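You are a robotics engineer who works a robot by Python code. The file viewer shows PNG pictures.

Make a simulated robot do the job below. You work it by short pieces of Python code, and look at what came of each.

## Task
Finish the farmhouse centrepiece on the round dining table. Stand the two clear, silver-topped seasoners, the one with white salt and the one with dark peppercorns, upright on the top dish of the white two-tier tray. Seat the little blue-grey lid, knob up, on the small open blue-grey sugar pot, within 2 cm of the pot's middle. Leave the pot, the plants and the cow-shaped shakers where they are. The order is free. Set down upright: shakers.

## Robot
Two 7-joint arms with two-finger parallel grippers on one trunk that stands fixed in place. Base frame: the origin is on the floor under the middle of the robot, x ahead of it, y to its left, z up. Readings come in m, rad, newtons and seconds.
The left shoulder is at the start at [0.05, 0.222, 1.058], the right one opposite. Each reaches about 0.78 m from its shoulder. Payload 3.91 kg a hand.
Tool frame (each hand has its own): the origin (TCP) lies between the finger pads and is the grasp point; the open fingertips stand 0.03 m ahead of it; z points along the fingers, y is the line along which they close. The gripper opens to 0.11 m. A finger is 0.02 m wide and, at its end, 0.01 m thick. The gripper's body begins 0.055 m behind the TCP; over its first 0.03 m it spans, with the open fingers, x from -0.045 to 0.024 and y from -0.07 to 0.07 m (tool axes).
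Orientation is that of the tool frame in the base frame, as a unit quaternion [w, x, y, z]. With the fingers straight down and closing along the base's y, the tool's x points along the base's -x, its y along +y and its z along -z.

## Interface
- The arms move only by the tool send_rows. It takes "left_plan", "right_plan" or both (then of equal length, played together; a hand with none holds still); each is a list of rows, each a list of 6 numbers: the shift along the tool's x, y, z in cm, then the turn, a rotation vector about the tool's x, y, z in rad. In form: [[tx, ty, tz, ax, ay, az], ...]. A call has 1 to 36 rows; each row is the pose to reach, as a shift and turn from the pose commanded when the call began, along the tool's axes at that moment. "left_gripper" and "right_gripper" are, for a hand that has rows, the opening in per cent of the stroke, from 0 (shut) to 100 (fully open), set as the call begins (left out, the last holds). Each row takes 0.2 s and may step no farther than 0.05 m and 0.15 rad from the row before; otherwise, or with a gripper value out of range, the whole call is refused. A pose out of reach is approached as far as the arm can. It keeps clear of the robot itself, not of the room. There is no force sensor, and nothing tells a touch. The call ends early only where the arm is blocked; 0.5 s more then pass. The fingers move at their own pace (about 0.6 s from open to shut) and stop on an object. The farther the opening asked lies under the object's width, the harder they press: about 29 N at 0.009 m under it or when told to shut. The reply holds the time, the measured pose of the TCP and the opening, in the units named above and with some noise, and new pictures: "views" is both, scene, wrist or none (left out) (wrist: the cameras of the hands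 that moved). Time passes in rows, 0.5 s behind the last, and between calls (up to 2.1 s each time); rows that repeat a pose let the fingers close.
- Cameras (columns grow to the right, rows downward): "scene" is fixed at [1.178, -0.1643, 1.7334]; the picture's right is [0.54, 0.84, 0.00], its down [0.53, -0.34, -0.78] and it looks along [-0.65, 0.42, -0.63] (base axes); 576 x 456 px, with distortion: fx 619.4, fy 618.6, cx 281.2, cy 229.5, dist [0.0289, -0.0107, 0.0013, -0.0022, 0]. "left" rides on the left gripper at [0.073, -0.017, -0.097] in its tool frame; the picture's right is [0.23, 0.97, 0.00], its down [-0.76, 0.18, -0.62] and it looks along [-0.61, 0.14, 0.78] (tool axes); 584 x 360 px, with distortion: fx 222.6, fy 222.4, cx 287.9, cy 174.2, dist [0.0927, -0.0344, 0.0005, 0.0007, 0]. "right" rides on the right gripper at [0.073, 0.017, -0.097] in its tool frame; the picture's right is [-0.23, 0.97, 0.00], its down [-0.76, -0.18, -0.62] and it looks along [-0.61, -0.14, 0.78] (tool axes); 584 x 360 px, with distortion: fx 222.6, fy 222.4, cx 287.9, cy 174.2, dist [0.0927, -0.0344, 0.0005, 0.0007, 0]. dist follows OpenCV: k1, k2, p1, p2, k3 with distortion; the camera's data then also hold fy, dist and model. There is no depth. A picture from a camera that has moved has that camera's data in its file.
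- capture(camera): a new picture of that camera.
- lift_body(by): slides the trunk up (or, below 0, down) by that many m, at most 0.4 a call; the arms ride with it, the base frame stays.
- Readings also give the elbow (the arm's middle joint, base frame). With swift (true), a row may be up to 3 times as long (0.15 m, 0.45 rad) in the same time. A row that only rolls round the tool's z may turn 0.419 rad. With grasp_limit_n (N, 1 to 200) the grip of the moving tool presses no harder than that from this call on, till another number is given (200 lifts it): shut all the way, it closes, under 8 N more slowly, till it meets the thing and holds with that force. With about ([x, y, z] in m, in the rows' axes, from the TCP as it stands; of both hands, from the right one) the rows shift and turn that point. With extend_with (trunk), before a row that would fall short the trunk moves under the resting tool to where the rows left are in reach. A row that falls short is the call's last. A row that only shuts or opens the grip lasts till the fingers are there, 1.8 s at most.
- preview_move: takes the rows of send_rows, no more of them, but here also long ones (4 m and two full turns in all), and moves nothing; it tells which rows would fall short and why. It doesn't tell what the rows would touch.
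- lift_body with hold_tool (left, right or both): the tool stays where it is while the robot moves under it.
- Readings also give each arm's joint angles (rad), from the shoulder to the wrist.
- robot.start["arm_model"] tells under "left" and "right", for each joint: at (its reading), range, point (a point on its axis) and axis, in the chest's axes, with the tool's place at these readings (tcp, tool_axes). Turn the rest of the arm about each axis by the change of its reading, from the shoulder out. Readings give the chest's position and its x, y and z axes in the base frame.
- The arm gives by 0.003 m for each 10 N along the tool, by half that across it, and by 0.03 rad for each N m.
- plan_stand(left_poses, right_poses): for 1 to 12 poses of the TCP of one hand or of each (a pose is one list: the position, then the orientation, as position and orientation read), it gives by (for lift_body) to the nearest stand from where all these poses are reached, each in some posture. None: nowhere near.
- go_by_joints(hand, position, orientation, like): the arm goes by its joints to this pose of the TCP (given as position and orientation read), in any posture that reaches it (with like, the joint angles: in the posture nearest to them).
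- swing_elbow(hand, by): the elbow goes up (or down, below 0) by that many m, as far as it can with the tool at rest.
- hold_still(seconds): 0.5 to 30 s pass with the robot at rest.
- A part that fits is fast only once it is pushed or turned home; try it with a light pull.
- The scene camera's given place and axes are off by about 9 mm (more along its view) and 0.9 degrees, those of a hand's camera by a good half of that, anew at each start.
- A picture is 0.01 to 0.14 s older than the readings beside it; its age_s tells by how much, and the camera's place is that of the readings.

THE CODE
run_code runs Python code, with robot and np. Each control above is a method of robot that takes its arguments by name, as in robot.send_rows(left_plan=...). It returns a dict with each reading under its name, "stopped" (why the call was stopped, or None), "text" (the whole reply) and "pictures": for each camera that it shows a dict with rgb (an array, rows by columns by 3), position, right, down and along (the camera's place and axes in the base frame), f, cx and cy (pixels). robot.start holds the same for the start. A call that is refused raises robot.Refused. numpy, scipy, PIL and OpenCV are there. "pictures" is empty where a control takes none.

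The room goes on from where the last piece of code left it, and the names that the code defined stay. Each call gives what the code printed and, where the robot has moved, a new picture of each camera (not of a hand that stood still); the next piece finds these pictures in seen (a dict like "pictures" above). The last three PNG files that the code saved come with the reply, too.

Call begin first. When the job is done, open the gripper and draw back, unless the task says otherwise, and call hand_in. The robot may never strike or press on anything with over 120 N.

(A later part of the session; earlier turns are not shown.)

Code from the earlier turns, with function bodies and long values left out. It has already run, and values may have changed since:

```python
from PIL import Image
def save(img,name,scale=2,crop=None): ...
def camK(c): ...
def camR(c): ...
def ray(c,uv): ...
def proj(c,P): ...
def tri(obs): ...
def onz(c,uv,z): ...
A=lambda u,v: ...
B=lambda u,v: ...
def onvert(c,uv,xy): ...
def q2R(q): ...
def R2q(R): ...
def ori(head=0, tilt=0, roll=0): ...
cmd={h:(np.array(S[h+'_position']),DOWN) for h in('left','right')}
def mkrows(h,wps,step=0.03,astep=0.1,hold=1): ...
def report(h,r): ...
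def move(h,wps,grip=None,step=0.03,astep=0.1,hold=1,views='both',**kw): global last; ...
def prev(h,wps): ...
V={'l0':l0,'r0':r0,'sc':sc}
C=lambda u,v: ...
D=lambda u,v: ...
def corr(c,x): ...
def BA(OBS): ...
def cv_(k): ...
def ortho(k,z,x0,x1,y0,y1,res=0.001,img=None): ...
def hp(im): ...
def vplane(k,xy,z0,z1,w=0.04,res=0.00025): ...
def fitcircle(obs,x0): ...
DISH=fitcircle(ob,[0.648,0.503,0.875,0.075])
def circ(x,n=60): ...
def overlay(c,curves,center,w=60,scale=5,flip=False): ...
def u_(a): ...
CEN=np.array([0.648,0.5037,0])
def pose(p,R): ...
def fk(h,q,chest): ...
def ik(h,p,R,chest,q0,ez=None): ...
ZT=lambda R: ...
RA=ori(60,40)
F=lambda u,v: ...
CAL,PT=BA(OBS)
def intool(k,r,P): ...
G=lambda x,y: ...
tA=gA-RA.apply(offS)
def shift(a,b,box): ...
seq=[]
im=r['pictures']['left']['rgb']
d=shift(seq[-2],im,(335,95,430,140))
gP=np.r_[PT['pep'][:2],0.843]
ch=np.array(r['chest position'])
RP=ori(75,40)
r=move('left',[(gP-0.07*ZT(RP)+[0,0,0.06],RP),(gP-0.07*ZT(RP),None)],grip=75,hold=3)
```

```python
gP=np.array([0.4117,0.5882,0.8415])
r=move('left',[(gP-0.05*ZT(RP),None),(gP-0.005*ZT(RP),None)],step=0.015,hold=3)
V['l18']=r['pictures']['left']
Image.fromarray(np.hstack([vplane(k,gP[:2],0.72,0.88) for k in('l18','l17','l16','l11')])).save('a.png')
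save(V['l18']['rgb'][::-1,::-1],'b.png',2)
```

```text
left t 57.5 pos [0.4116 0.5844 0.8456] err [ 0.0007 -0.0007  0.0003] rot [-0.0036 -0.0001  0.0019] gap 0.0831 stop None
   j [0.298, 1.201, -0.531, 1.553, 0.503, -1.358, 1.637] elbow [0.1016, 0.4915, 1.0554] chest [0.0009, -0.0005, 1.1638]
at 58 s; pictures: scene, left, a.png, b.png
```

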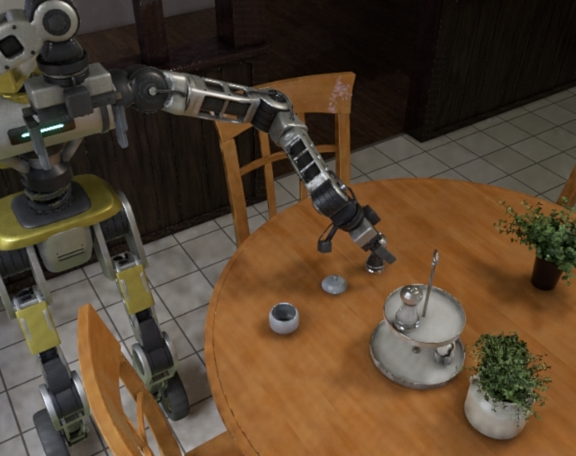

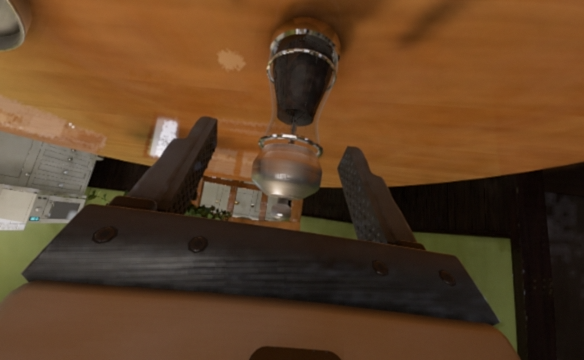

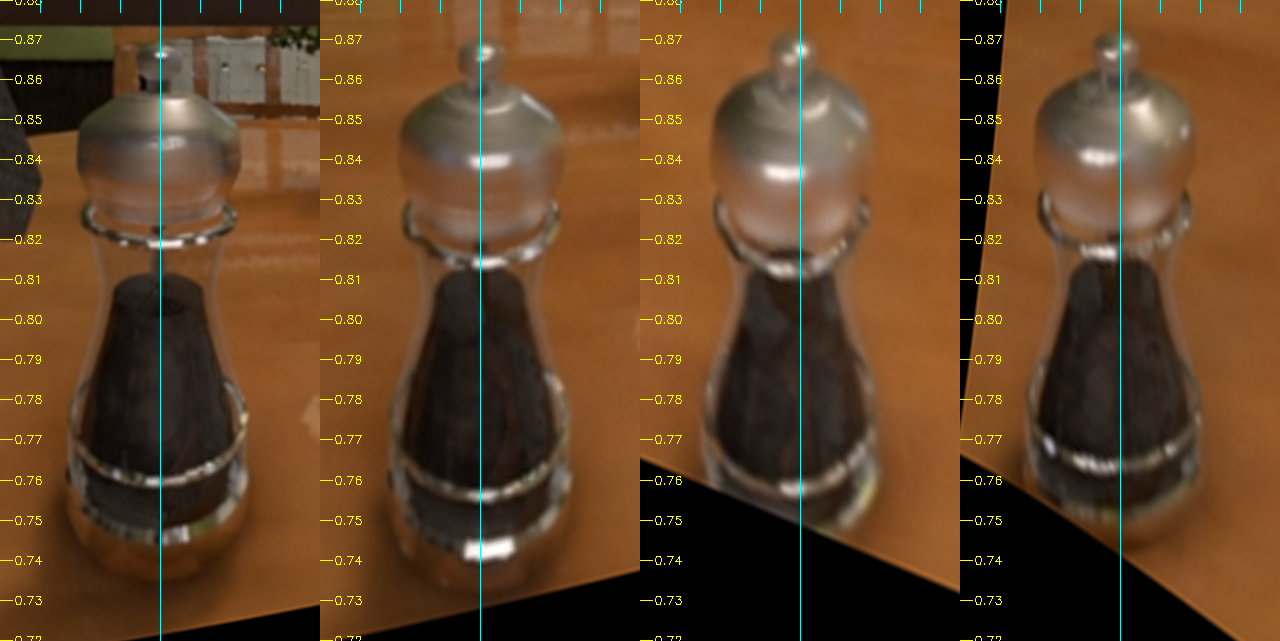

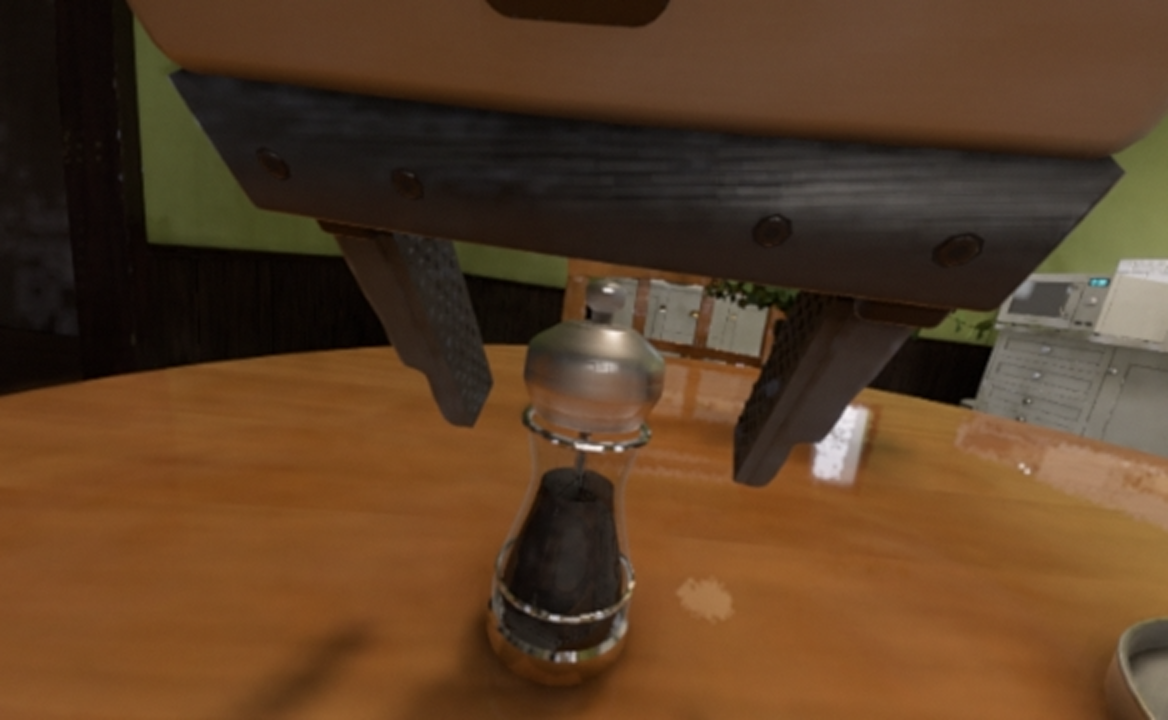

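```python
r=move('left',[(cmd['left'][0]+0.0023*u_(165)-0.0005*u_(75),None)],hold=3)
V['l18']=r['pictures']['left']
r=move('left',[(cmd['left'][0],None)],grip=0,hold=7,grasp_limit_n=25)
V['l19']=r['pictures']['left'];pickPcmd=cmd['left'][0].copy()
if 0.03<r['left_finger_gap']<0.045:
    r=move('left',[(cmd['left'][0]+[0,0,0.03],None)],step=0.01,hold=3)
    V['l20']=r['pictures']['left']
    save(np.hstack([V[k]['rgb'][::-1,::-1][130:360,220:380] for k in('l18','l19','l20')]),'a.png',3)
RB=ori(-10,40);gB=CEN+0.04*u_(140)+[0,0,0.1045];tB=gB+[0,0,pickPcmd[2]]-RB.apply([0,0,0.005])*[1,1,0]
print(tB)
prev('left',[(cmd['left'][0]+[0,0,0.10],None),((0.50,0.55,0.99),ori(60,40)),((0.54,0.55,0.995),ori(20,40)),(tB+[0,0,0.04]-0.05*u_(-10),RB),(tB+[0,0,0.035],None),(tB,None)])
```

```text
left t 58.4 pos [0.4087 0.5839 0.8459] err [ 0.0002 -0.0013  0.0006] rot [-0.0036 -0.0001  0.0019] gap 0.0831 stop None
   j [0.286, 1.213, -0.527, 1.566, 0.51, -1.354, 1.646] elbow [0.0984, 0.4966, 1.0604] chest [0.0009, -0.0005, 1.1638]
left t 61.4 pos [0.4086 0.584  0.8459] err [ 0.0001 -0.0012  0.0006] rot [-0.0042 -0.0005  0.0034] gap 0.0393 stop None
   j [0.284, 1.215, -0.527, 1.567, 0.51, -1.354, 1.646] elbow [0.097, 0.4969, 1.0584] chest [0.0009, -0.0005, 1.1638]
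left t 63.4 pos [0.4084 0.5859 0.8752] err [-0.0001  0.0007 -0.0001] rot [-0.0036 -0.0001  0.0019] gap 0.0339 stop None
   j [0.295, 1.267, -0.494, 1.618, 0.564, -1.401, 1.625] elbow [0.0948, 0.5062, 1.0726] chest [0.0009, -0.0005, 1.1638]
[0.6142 0.53   0.9498]
every row is in reach
at 63 s; pictures: scene, left, a.png
```

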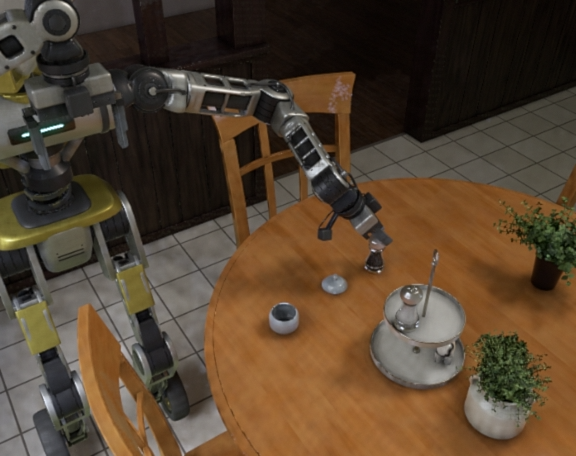

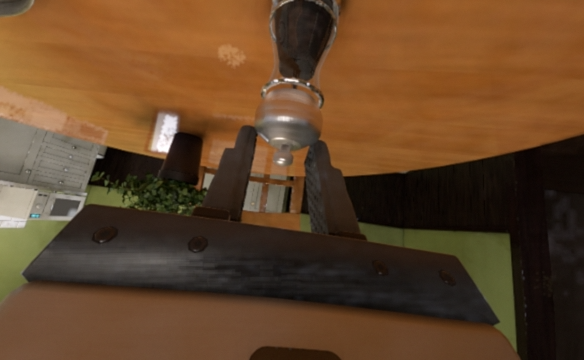

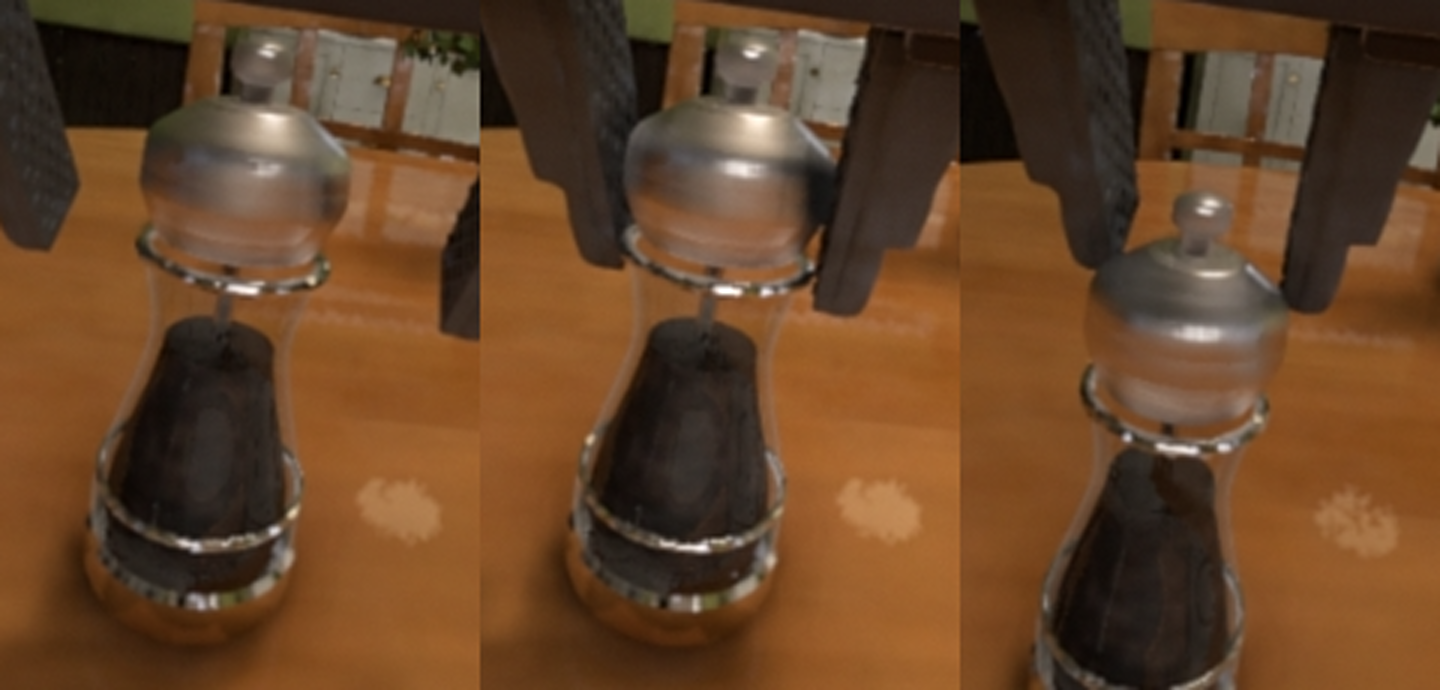

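```python
sn=robot.capture(camera='scene')['pictures']['scene'];V['s20']=sn
Image.fromarray(np.hstack([vplane(k,gP[:2],0.72,0.89) for k in('l18','l19','l20','sc','s20')])).save('a.png')
save(np.hstack([V[k]['rgb'][200:290,340:410] for k in('sc','s20')]),'b.png',8)
```

```text
at 63 s; pictures: a.png, b.png
```

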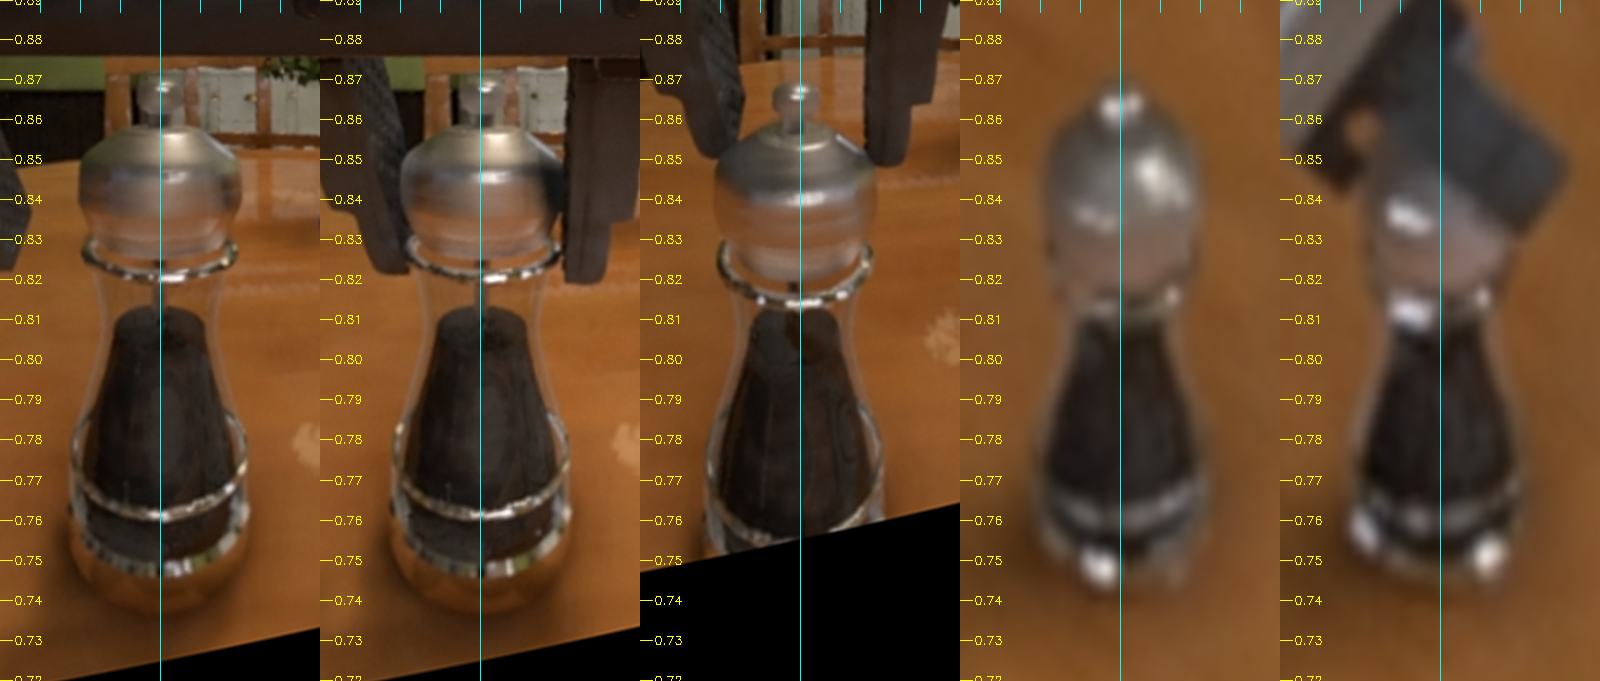

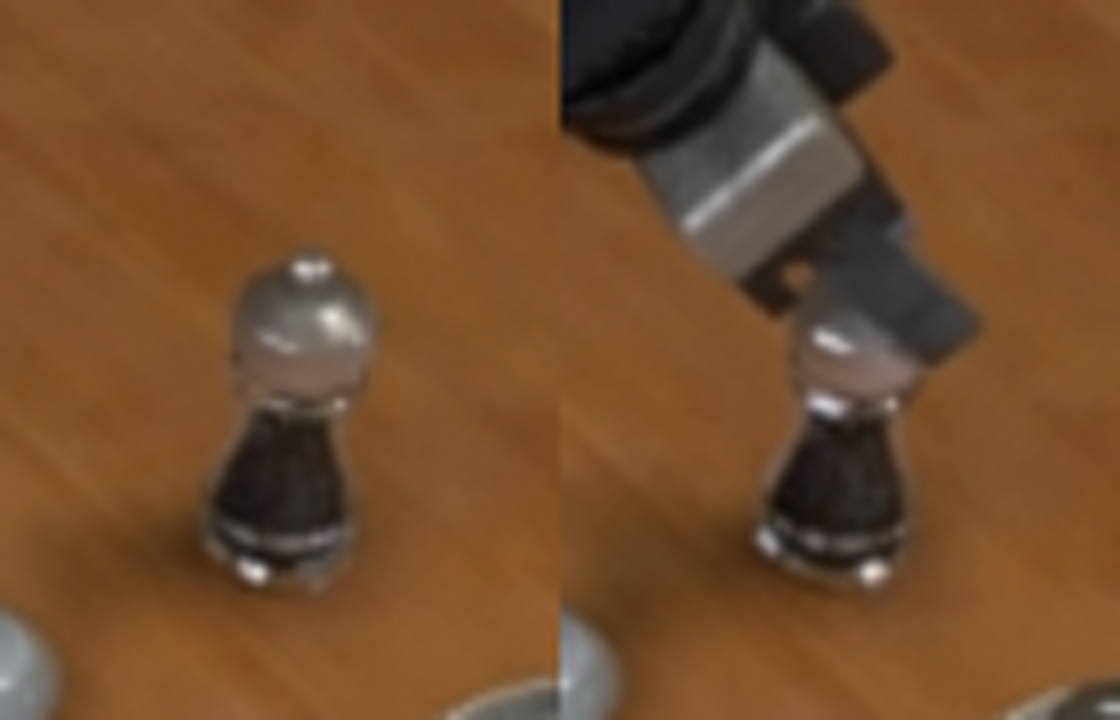

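```python
r=move('left',[(cmd['left'][0],None)],grip=70,hold=3,grasp_limit_n=200)
V['l21']=r['pictures']['left']
gP=np.array([0.4105,0.5885,0.835])
r=move('left',[(gP-0.002*ZT(RP)+0.0008*u_(165),None)],step=0.012,hold=3)
V['l22']=r['pictures']['left']
Image.fromarray(np.hstack([vplane(k,gP[:2],0.72,0.89) for k in('l21','l22')])).save('a.png')
save(V['l22']['rgb'][::-1,::-1],'b.png',2)
```

```text
left t 64.8 pos [0.4084 0.5859 0.8752] err [-0.0001  0.0007 -0.0001] rot [-0.0036 -0.0001  0.0019] gap 0.0773 stop None
   j [0.295, 1.267, -0.494, 1.618, 0.564, -1.401, 1.625] elbow [0.0948, 0.5062, 1.0726] chest [0.0009, -0.0005, 1.1638]
left t 66.3 pos [0.4109 0.5878 0.8357] err [ 0.0015  0.0003 -0.0008] rot [-0.0042 -0.0005  0.0034] gap 0.0773 stop None
   j [0.279, 1.189, -0.525, 1.532, 0.49, -1.332, 1.637] elbow [0.1029, 0.4951, 1.0518] chest [0.0009, -0.0005, 1.1638]
at 66 s; pictures: scene, left, a.png, b.png
```

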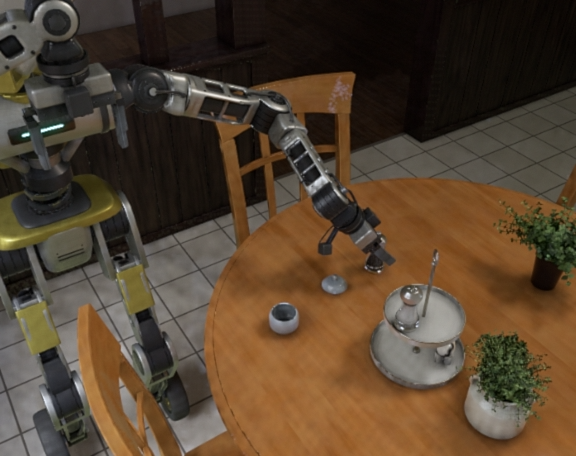

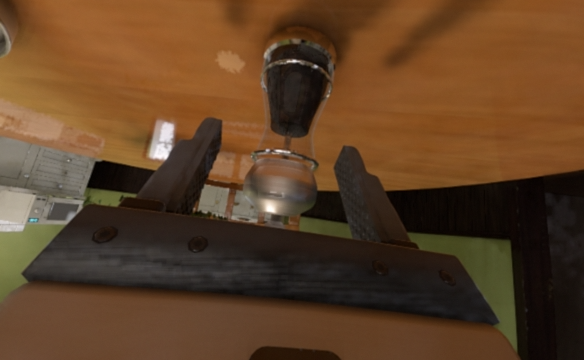

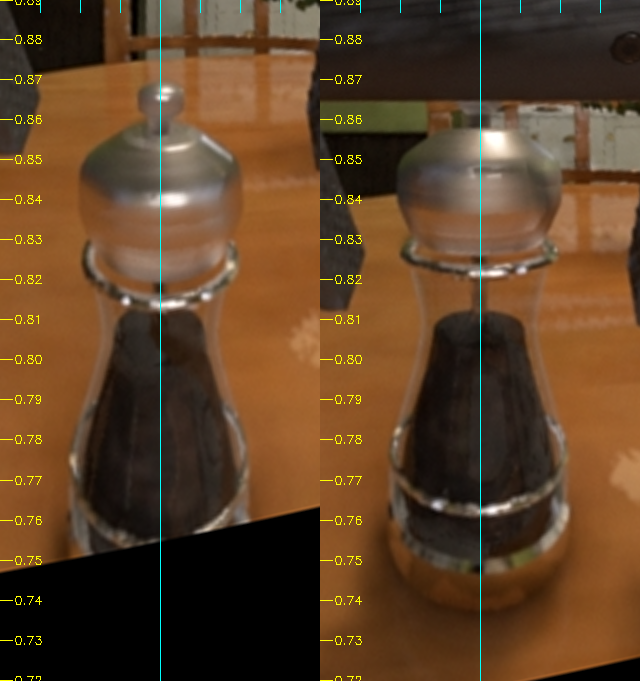

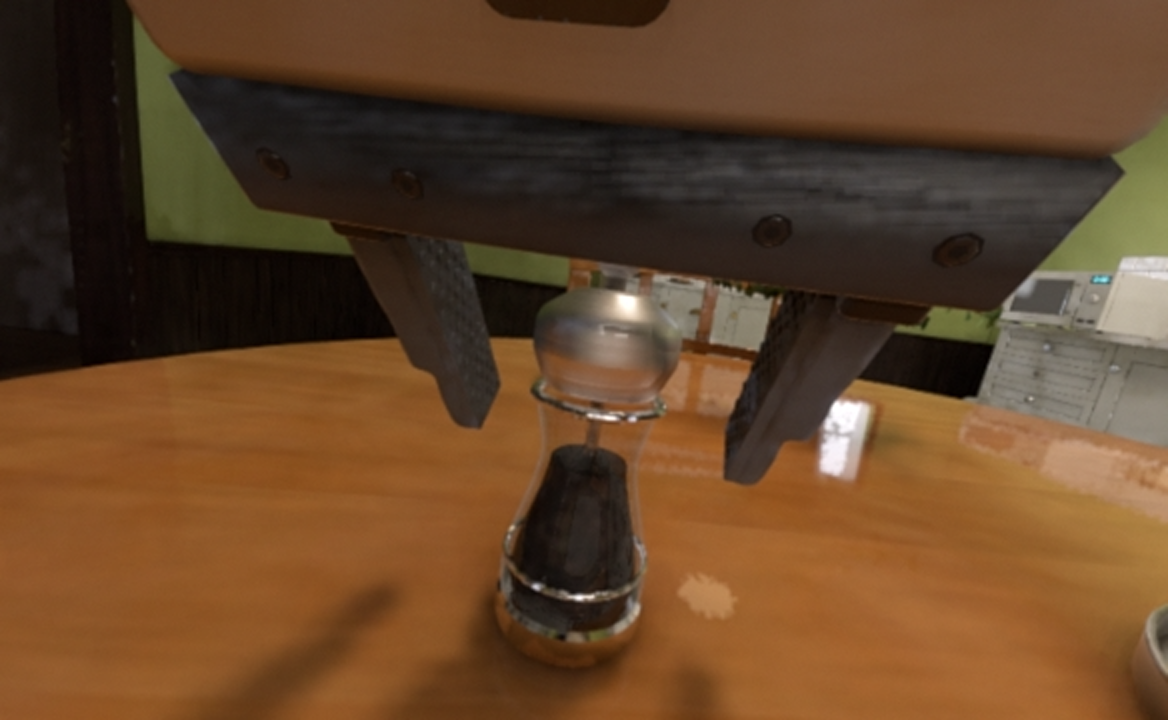

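```python
r=move('left',[(cmd['left'][0],None)],grip=0,hold=5)
seq=[r['pictures']['left']['rgb']];pickPcmd=cmd['left'][0].copy();pickP=np.array(r['left_position'])
for dz in (0.004,0.012):
    r=move('left',[(pickPcmd+[0,0,dz],None)],step=0.004,hold=2)
    seq.append(r['pictures']['left']['rgb']);d=shift(seq[0],seq[-1],(265,40,330,200));print(dz,d)
    if d is None or abs(d[1])>2.5: break
save(np.hstack([im[::-1,::-1][120:360,220:380] for im in seq]),'a.png',3)
```

```text
left t 68.1 pos [0.4109 0.5878 0.836 ] err [ 0.0015  0.0003 -0.0005] rot [-0.0042 -0.0005  0.0034] gap 0.0392 stop None
   j [0.278, 1.19, -0.525, 1.532, 0.49, -1.332, 1.639] elbow [0.1029, 0.4951, 1.0518] chest [0.0009, -0.0005, 1.1638]
left t 69.0 pos [0.4087 0.5866 0.8388] err [-0.0007 -0.0009 -0.0017] rot [-0.0036 -0.0001  0.0019] gap 0.0392 stop None
   j [0.279, 1.199, -0.52, 1.541, 0.497, -1.339, 1.635] elbow [0.1015, 0.495, 1.0546] chest [0.001, -0.0004, 1.1637]
0.004 [-0.07 -0.05]
left t 70.1 pos [0.41   0.5877 0.8468] err [ 0.0006  0.0002 -0.0017] rot [-0.0036 -0.0001  0.0019] gap 0.0392 stop None
   j [0.284, 1.21, -0.511, 1.555, 0.51, -1.354, 1.63] elbow [0.0987, 0.4974, 1.058] chest [0.001, -0.0004, 1.1638]
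0.012 [-0.07 -0.05]
at 70 s; pictures: scene, left, a.png
```

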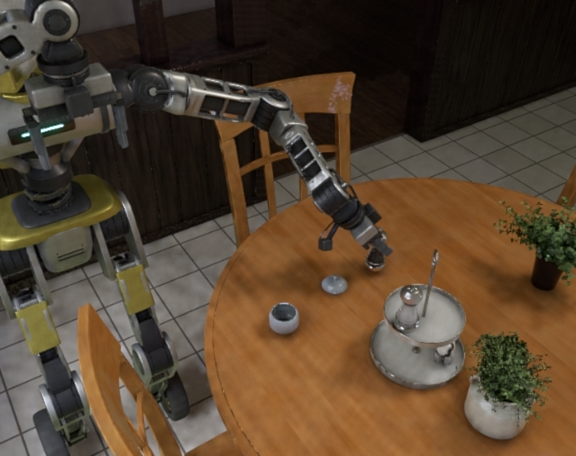

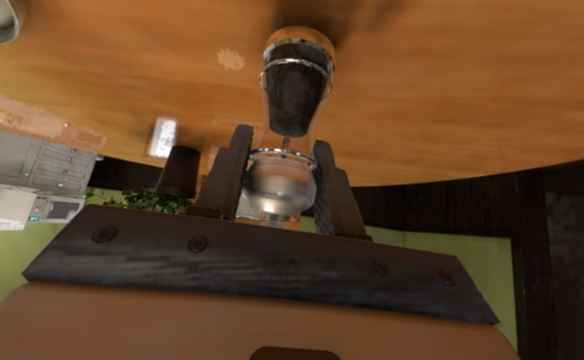

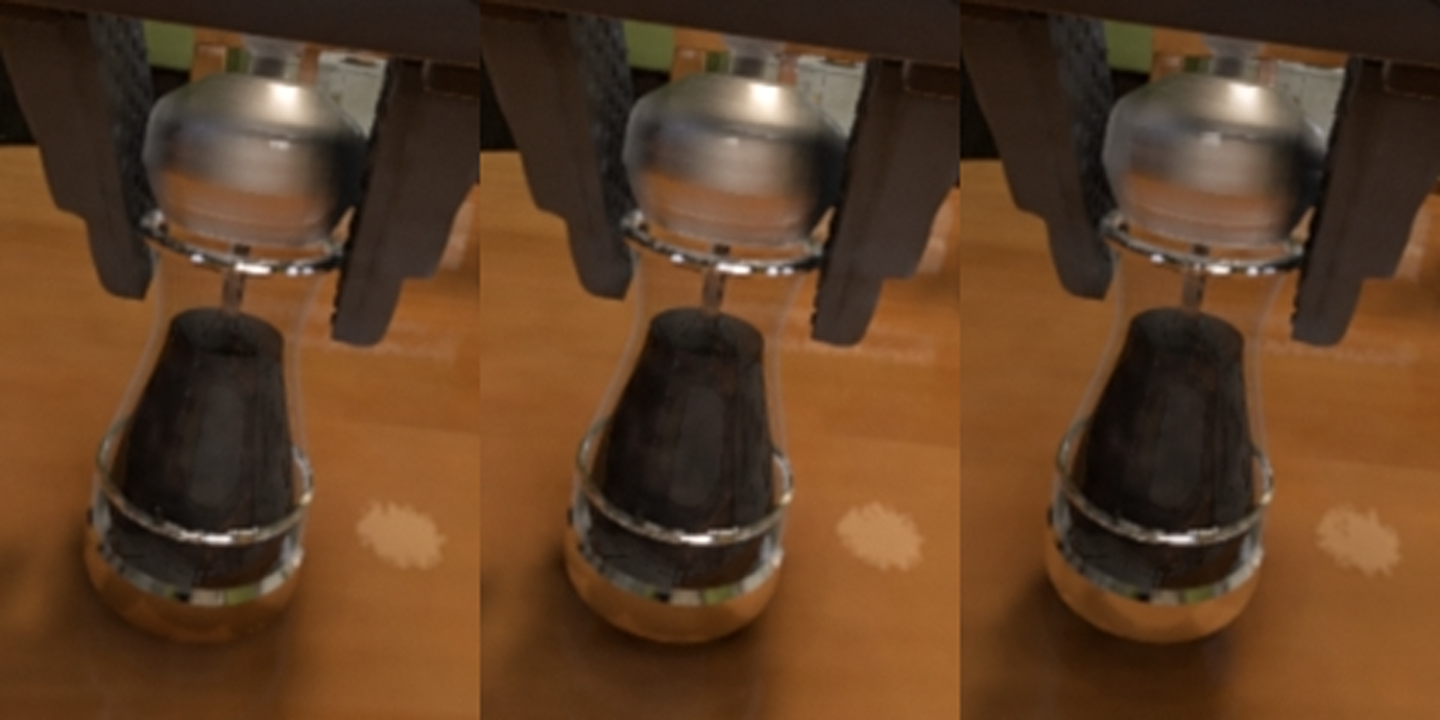

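```python
r=robot.hold_still(seconds=3)
r=move('left',[(pickPcmd+[0,0,0.03],None),(pickPcmd+[0,0,0.012],None),(pickPcmd+[0,0,0.03],None),(pickPcmd+[0,0,0.015],None)],step=0.02,hold=3)
seq.append(r['pictures']['left']['rgb']);print(shift(seq[0],seq[-1],(265,40,330,200)),shift(seq[0],seq[-1],(270,30,325,80)))
offP=RP.inv().apply(gP-pickP);print(offP)
gB=CEN+0.039*u_(140)+[0,0,gP[2]+0.1045];tB=gB-RB.apply(offP*[1,0,1]);print(tB)
prev('left',[(cmd['left'][0]+[0,0,0.06],None),((0.47,0.56,0.96),ori(65,40)),((0.52,0.55,0.985),ori(25,40)),(tB+[0,0,0.04]-0.06*u_(-10),RB),(tB+[0,0,0.035],None),(tB,None)])
```

```text
left t 74.6 pos [0.4116 0.5869 0.8507] err [ 0.0022 -0.0006 -0.0008] rot [-0.0042 -0.0005  0.0034] gap 0.0392 stop None
   j [0.298, 1.225, -0.534, 1.562, 0.525, -1.353, 1.639] elbow [0.1024, 0.4973, 1.0614] chest [0.0011, -0.0003, 1.1637]
[ 0.02 -0.06] [-0.44 -0.19]
[0.0002 0.0006 0.0011]
[0.6176 0.5289 0.9405]
every row is in reach
at 75 s; pictures: scene, left
```

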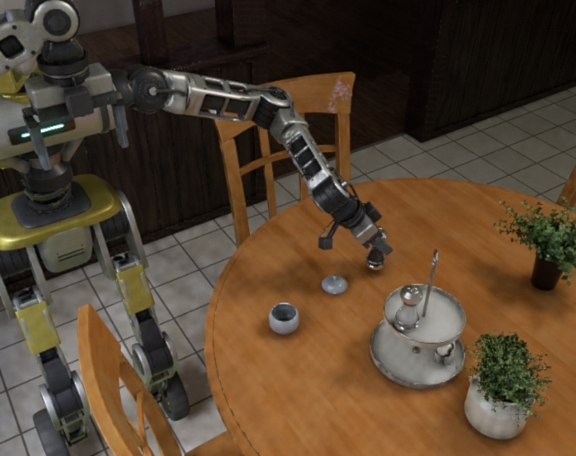

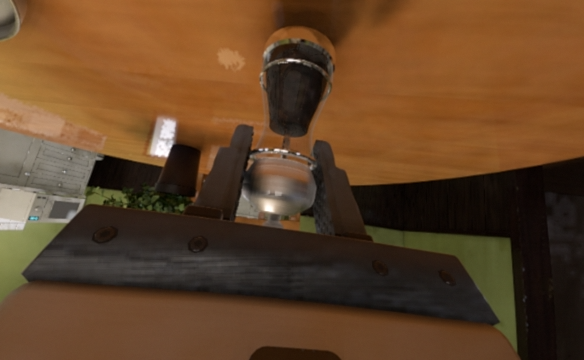

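```python
r=move('left',[((0.45,0.575,0.90),None),((0.48,0.56,0.96),ori(65,40)),((0.52,0.55,0.98),ori(25,40)),(tB+[0,0,0.04]-0.06*u_(-10),RB)],step=0.02,astep=0.08,hold=3)
seq.append(r['pictures']['left']['rgb']);print(shift(seq[0],seq[-1],(280,60,320,130)))
V['l23']=r['pictures']['left'];V['s23']=r['pictures']['scene']
Image.fromarray(np.hstack([overlay(cv_(k),[circ(DISH),circ([*CEN[:2],0.861,0.071]),circ([*gB[:2],0.861,0.022],20)],[*CEN[:2],0.89],w,s,fl) for k,w,s,fl in[('l23',140,3,True),('s23',70,6,False)]])).save('a.png')
```

```text
left t 80.3 pos [0.5592 0.5375 0.9802] err [ 0.0007 -0.0018 -0.0003] rot [-0.0018  0.004  -0.001 ] gap 0.0392 stop None
   j [0.803, 1.103, -0.461, 1.131, 1.37, -1.127, -0.414] elbow [0.1672, 0.485, 1.0779] chest [0.0011, -0.0004, 1.1638]
[-2.07 -1.24]
at 80 s; pictures: scene, left, a.png
```

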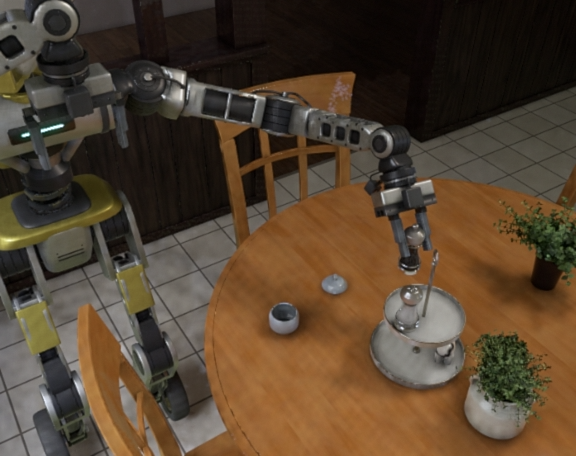

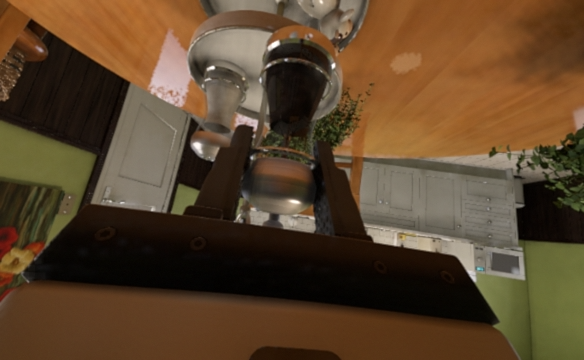

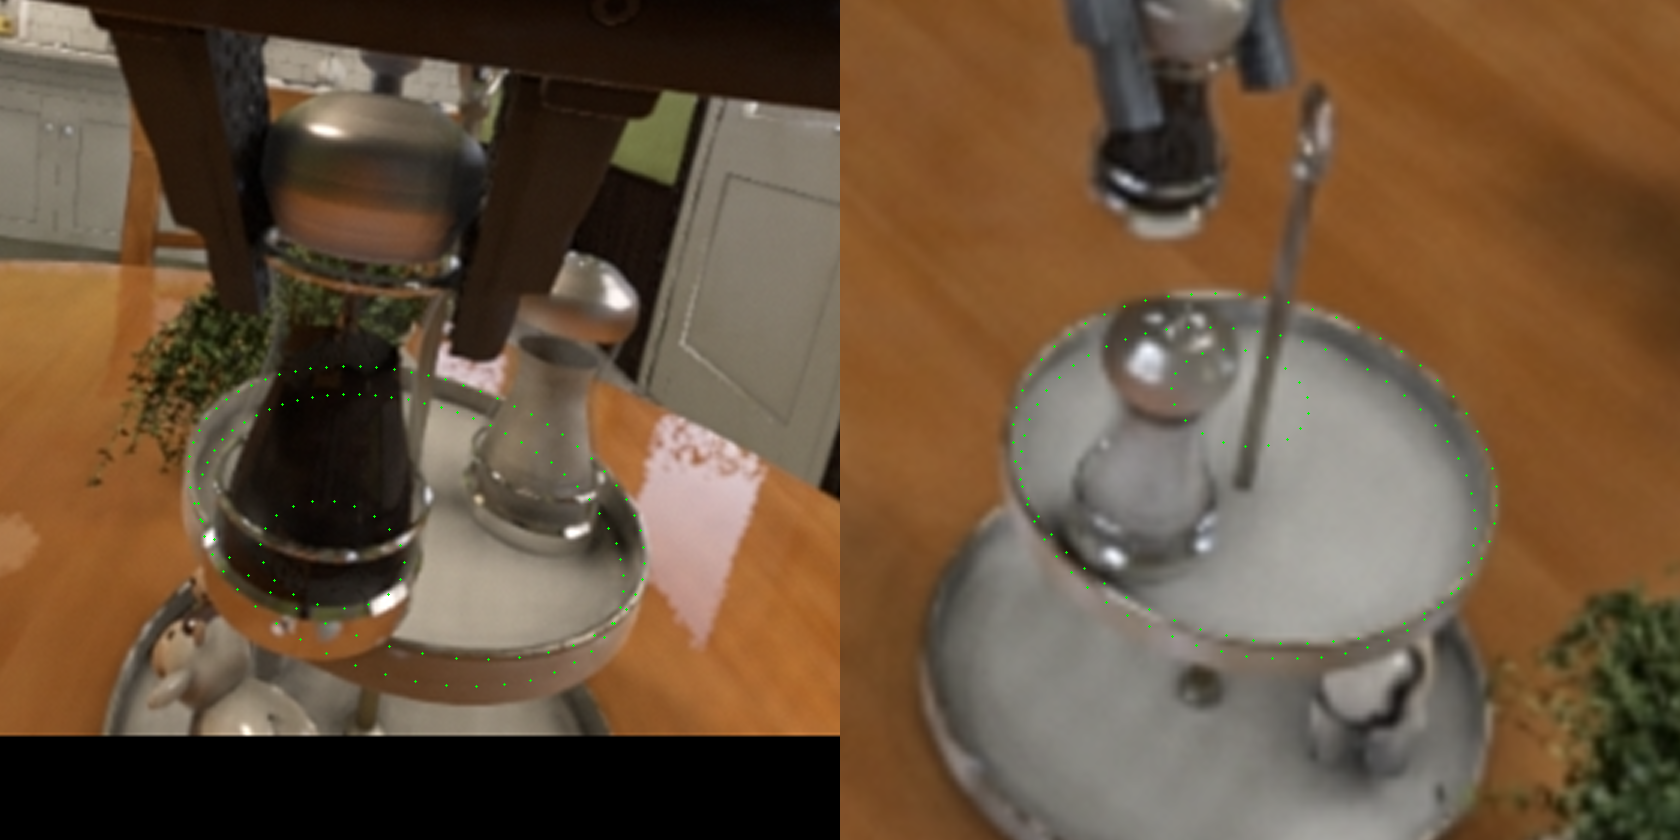

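```python
RB=ori(-17,40);gB=CEN+0.0405*u_(143)+[0,0,gP[2]+0.1045];tB=gB-RB.apply(offP*[1,0,1]);print(tB)
rows,end=mkrows('left',[(tB+[0,0,0.035]-0.04*u_(-17),RB),(tB+[0,0,0.03],None),(tB,None)],0.015,0.08,0)
t=robot.preview_move(left_plan=rows)['text'];print(t)
if 'every row' in t:
    r=move('left',[(tB+[0,0,0.035]-0.04*u_(-17),RB),(tB+[0,0,0.025],None)],step=0.01,astep=0.05,hold=3)
    V['l24']=r['pictures']['left'];V['s24']=r['pictures']['scene']
    Image.fromarray(np.hstack([overlay(cv_(k),[circ(DISH),circ([*CEN[:2],0.861,0.071]),circ([*gB[:2],0.861,0.022],20)],[*CEN[:2],0.89],w,s,fl) for k,w,s,fl in[('l24',140,3,True),('s24',70,6,False)]])).save('a.png')
```

```text
[0.6151 0.5282 0.9405]
every row is in reach
left t 82.6 pos [0.615  0.5284 0.9643] err [-0.0001  0.0002 -0.0012] rot [ 0.0018 -0.     -0.0018] gap 0.0392 stop None
   j [1.093, 0.85, -0.527, 0.677, 1.307, -1.173, -0.75] elbow [0.2393, 0.4398, 1.0847] chest [0.0011, -0.0004, 1.1638]
at 83 s; pictures: scene, left, a.png
```

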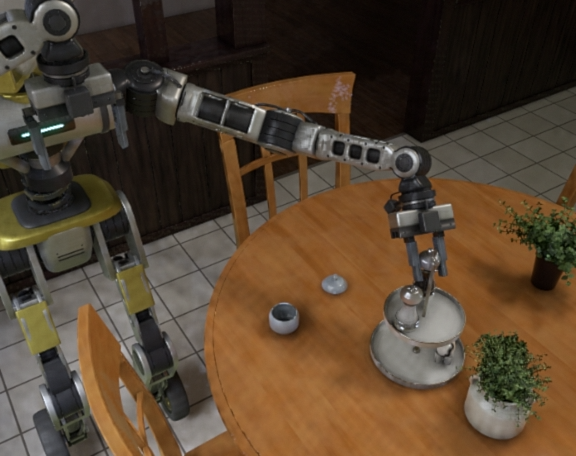

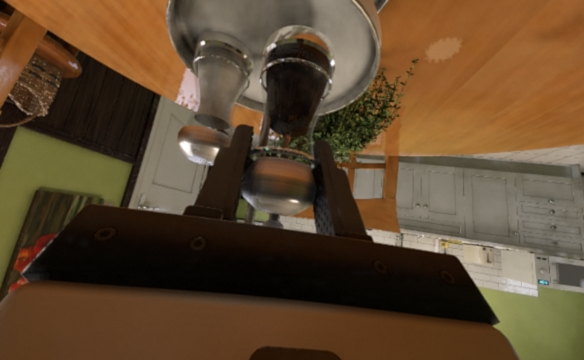

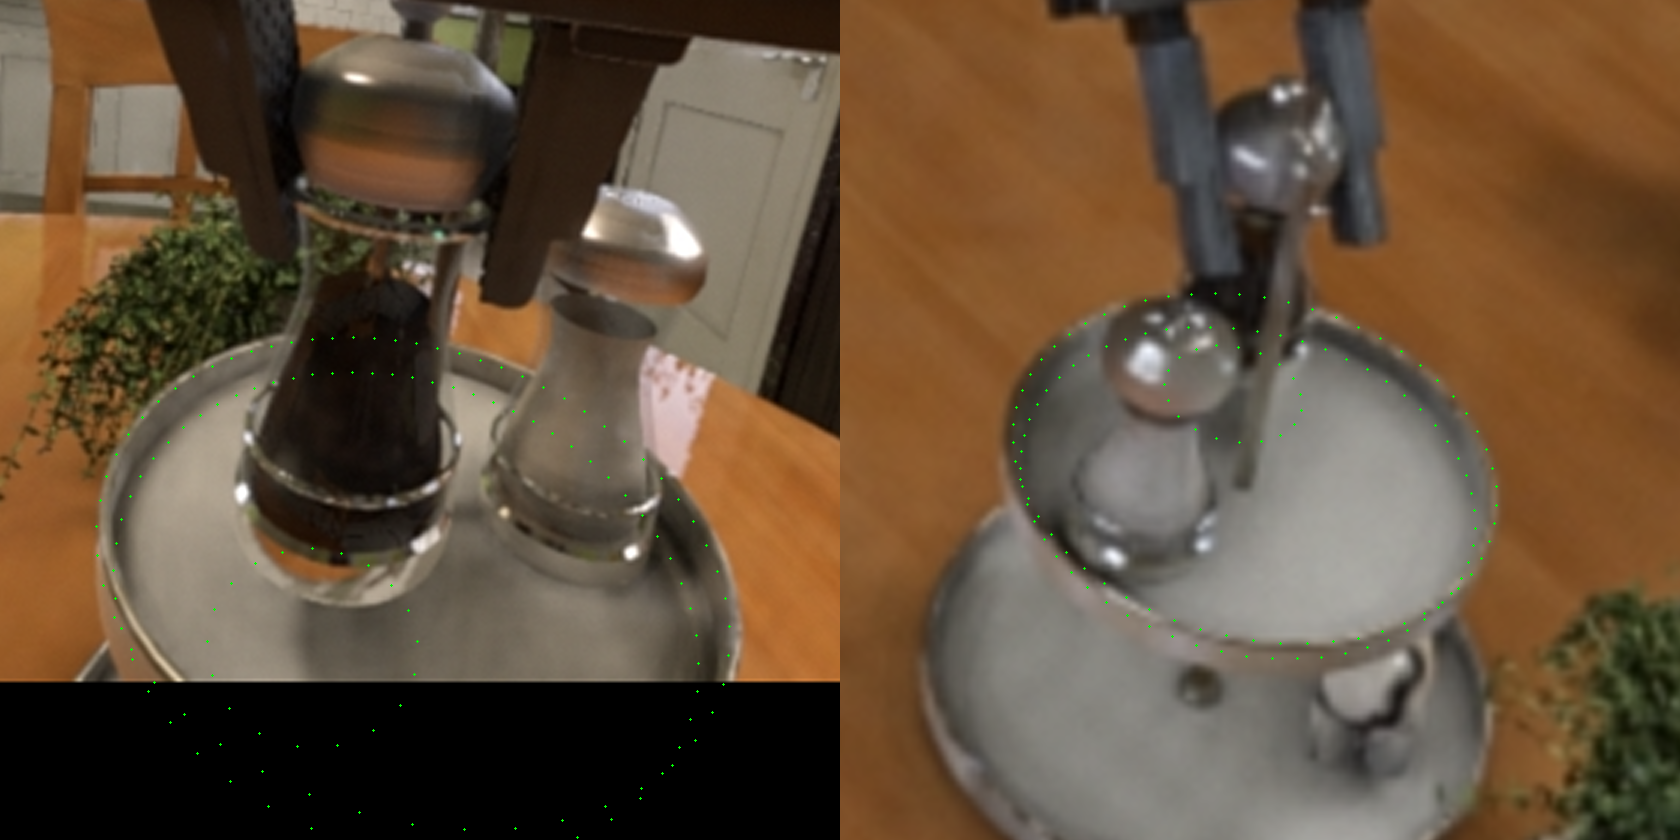

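```python
seq=[]
for dz in (0.007,0.0035,0.002,0.0005,-0.001):
    r=move('left',[(tB+[0,0,dz],RB)],step=0.008,hold=3)
    im=r['pictures']['left']['rgb'];seq.append(im)
    if len(seq)>1: print(dz,'salt',shift(seq[-2],im,(180,60,232,190)),'rim',shift(seq[-2],im,(335,5,395,125)),'mill',shift(seq[0],im,(270,45,330,190)))
save(np.hstack([im[::-1,::-1][170:360,210:400] for im in seq[-4:]]),'a.png',2.2)
```

```text
left t 83.9 pos [0.6156 0.5278 0.9471] err [ 0.0005 -0.0004 -0.0004] rot [ 0.0018 -0.     -0.0018] gap 0.0392 stop None
   j [1.072, 0.834, -0.518, 0.644, 1.314, -1.143, -0.785] elbow [0.2407, 0.4335, 1.0825] chest [0.0011, -0.0004, 1.1638]
left t 84.8 pos [0.6162 0.5298 0.944 ] err [0.0011 0.0016 0.    ] rot [0.0015 0.0026 0.0002] gap 0.0392 stop None
   j [1.065, 0.834, -0.515, 0.642, 1.318, -1.138, -0.791] elbow [0.2405, 0.4362, 1.0788] chest [0.001, -0.0004, 1.1638]
0.0035 salt [-1.36  4.74] rim [-2.74  6.35] mill [-0.09  0.28]
left t 85.7 pos [0.616  0.5274 0.944 ] err [ 0.0009 -0.0008  0.0015] rot [0.0024 0.0006 0.0029] gap 0.0392 stop None
   j [1.066, 0.829, -0.517, 0.634, 1.316, -1.134, -0.794] elbow [0.2425, 0.434, 1.0789] chest [0.001, -0.0004, 1.1638]
0.002 salt [-0.36  0.95] rim [1.14 0.44] mill [-0.01  0.32]
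left t 86.6 pos [0.6162 0.5278 0.941 ] err [ 0.0011 -0.0004  0.    ] rot [0.0015 0.0026 0.0002] gap 0.0392 stop None
   j [1.066, 0.827, -0.515, 0.628, 1.316, -1.133, -0.798] elbow [0.2407, 0.4367, 1.0791] chest [0.001, -0.0004, 1.1638]
0.0005 salt [-0.3   1.83] rim [-0.5   2.08] mill [0.06 0.31]
left t 87.5 pos [0.6161 0.5279 0.9408] err [ 0.001  -0.0003  0.0013] rot [ 0.0022  0.0025 -0.0016] gap 0.0392 stop None
   j [1.065, 0.826, -0.515, 0.625, 1.316, -1.129, -0.801] elbow [0.2405, 0.4317, 1.0759] chest [0.0009, -0.0004, 1.1638]
-0.001 salt [-0.31  1.05] rim [-0.24  1.22] mill [-0.02  0.36]
at 88 s; pictures: scene, left, a.png
```

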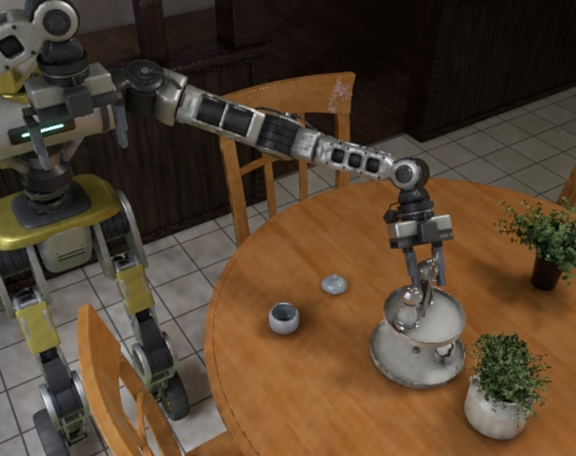

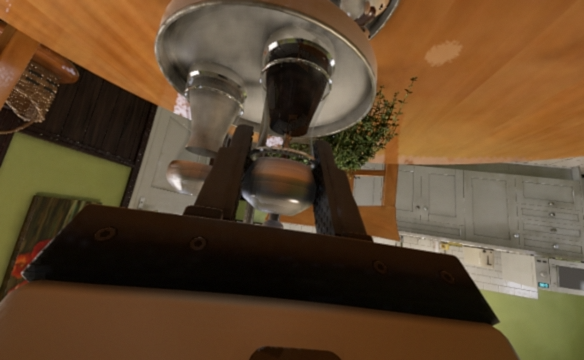

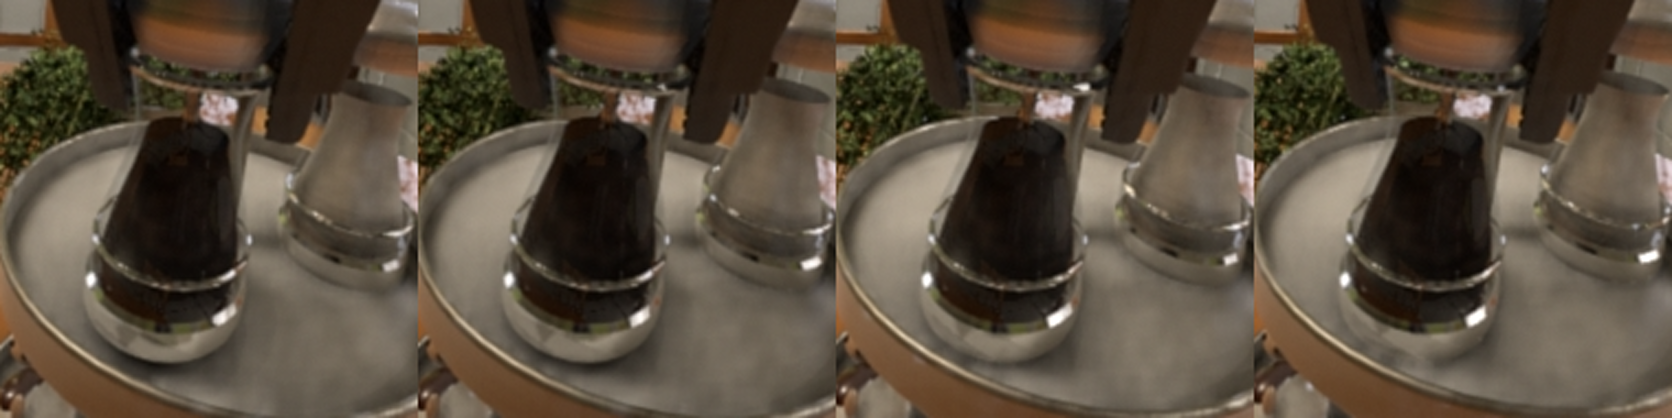

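```python
r=move('left',[(tB+[0,0,-0.0022],RB)],step=0.008,hold=3)
im=r['pictures']['left']['rgb'];seq.append(im)
d=shift(seq[-2],im,(335,5,395,125));print('salt',shift(seq[-2],im,(180,60,232,190)),'rim',d,'mill',shift(seq[0],im,(270,45,330,190)))
if d is not None and d[1]<0.6:
    r=move('left',[(tB+[0,0,-0.001],RB)],hold=1)
    r=move('left',[(cmd['left'][0],None)],grip=48,hold=4)
    seq.append(r['pictures']['left']['rgb'])
    print('mill',shift(seq[0],seq[-1],(275,45,320,150)),'salt',shift(seq[-2],seq[-1],(180,60,225,125)))
save(np.hstack([im[::-1,::-1][140:360,210:430] for im in seq[-2:]]),'a.png',3)
```

```text
left t 88.4 pos [0.614  0.5269 0.9399] err [-0.0011 -0.0013  0.0016] rot [ 0.0015 -0.0019 -0.0017] gap 0.0392 stop None
   j [1.058, 0.827, -0.513, 0.635, 1.318, -1.127, -0.796] elbow [0.2401, 0.4371, 1.0746] chest [0.0008, -0.0006, 1.1638]
salt [0.97 0.34] rim [0.73 0.28] mill [-0.04  0.34]
left t 88.9 pos [0.6138 0.5268 0.9398] err [-0.0013 -0.0014  0.0003] rot [-0.0003  0.0029 -0.0004] gap 0.0392 stop None
   j [1.059, 0.827, -0.513, 0.634, 1.318, -1.131, -0.796] elbow [0.2401, 0.4371, 1.0746] chest [0.0009, -0.0006, 1.1637]
left t 90.3 pos [0.6138 0.5269 0.9398] err [-0.0013 -0.0013  0.0003] rot [-0.0003  0.0029 -0.0004] gap 0.0535 stop None
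   j [1.059, 0.827, -0.513, 0.635, 1.318, -1.131, -0.796] elbow [0.2401, 0.4371, 1.0746] chest [0.0009, -0.0005, 1.1638]
mill [0.3  0.36] salt [-0.02  0.5 ]
at 90 s; pictures: scene, left, a.png
```

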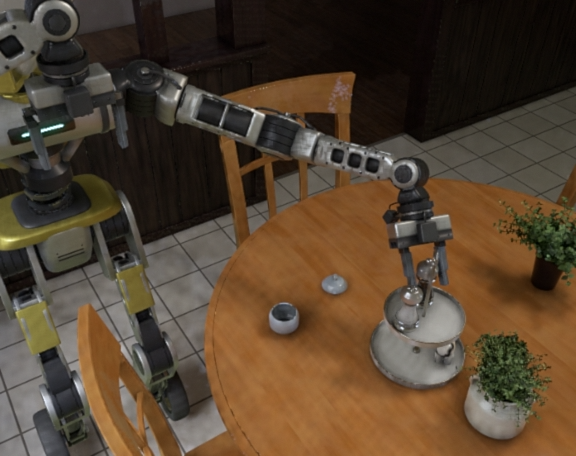

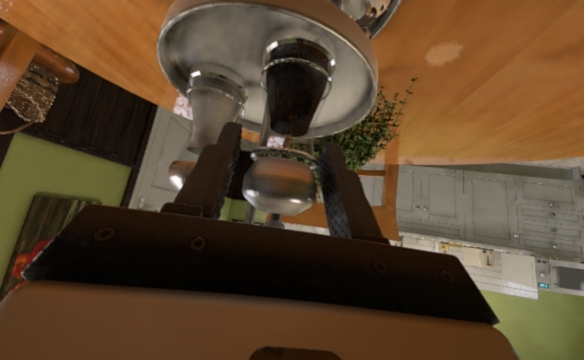

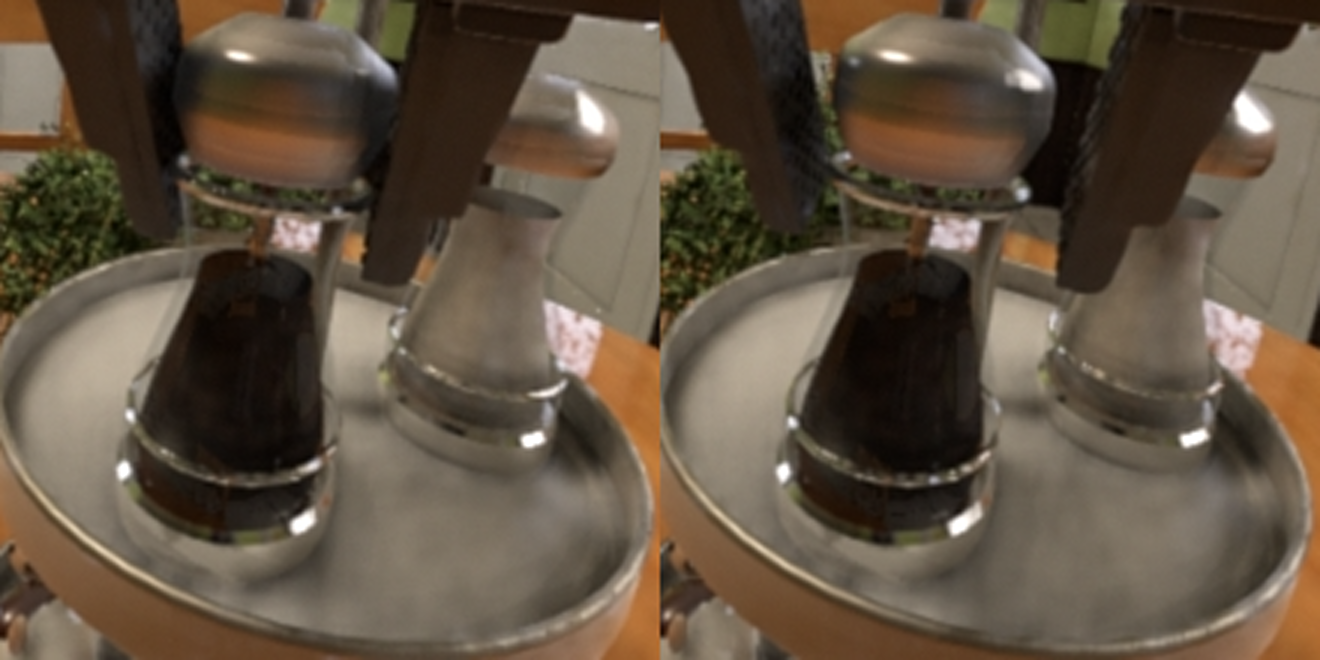

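```python
r=move('left',[(cmd['left'][0]-0.075*ZT(RB),None)],step=0.01,hold=2)
V['l25']=r['pictures']['left']
r=move('left',[((0.47,0.50,0.98),ori(30,40)),((0.42,0.47,0.92),ori(60,40))],step=0.025,hold=1,views=None)
KN=PT['knob'].copy()
r=move('left',[(np.r_[KN[:2],0.835]-0.035*u_(60),ori(60,40))],grip=70,step=0.02,hold=3)
V['l26']=r['pictures']['left']
save(V['l25']['rgb'][::-1,::-1],'a.png',2)
save(V['l26']['rgb'][::-1,::-1],'b.png',2)
Image.fromarray(np.hstack([vplane(k,KN[:2],0.73,0.81,res=0.00015) for k in('l26','l8','l7')])).save('c.png')
```

```text
left t 92.4 pos [0.5692 0.5423 0.9966] err [ 0.0002 -0.     -0.0004] rot [-0.0003  0.0029 -0.0004] gap 0.0535 stop None
   j [0.939, 1.026, -0.445, 0.962, 1.381, -1.246, -0.635] elbow [0.1904, 0.4733, 1.0844] chest [0.0009, -0.0005, 1.1638]
left t 95.8 pos [0.4183 0.4701 0.9209] err [-0.0017  0.0001  0.0009] rot [ 0.002  -0.0064  0.0042] gap 0.0535 stop None
   j [0.417, 1.269, -0.579, 1.993, 0.559, -1.588, 1.621] elbow [0.107, 0.505, 1.0763] chest [-0.0007, -0.0, 1.1604]
left t 97.5 pos [0.3915 0.4436 0.8346] err [ 0.0009 -0.0013 -0.0004] rot [-0.0068 -0.0012  0.0003] gap 0.0773 stop None
   j [0.253, 1.183, -0.675, 1.988, 0.368, -1.503, 1.787] elbow [0.0962, 0.4946, 1.0418] chest [-0.0007, -0.0, 1.1604]
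at 98 s; pictures: scene, left, a.png, b.png, c.png
```

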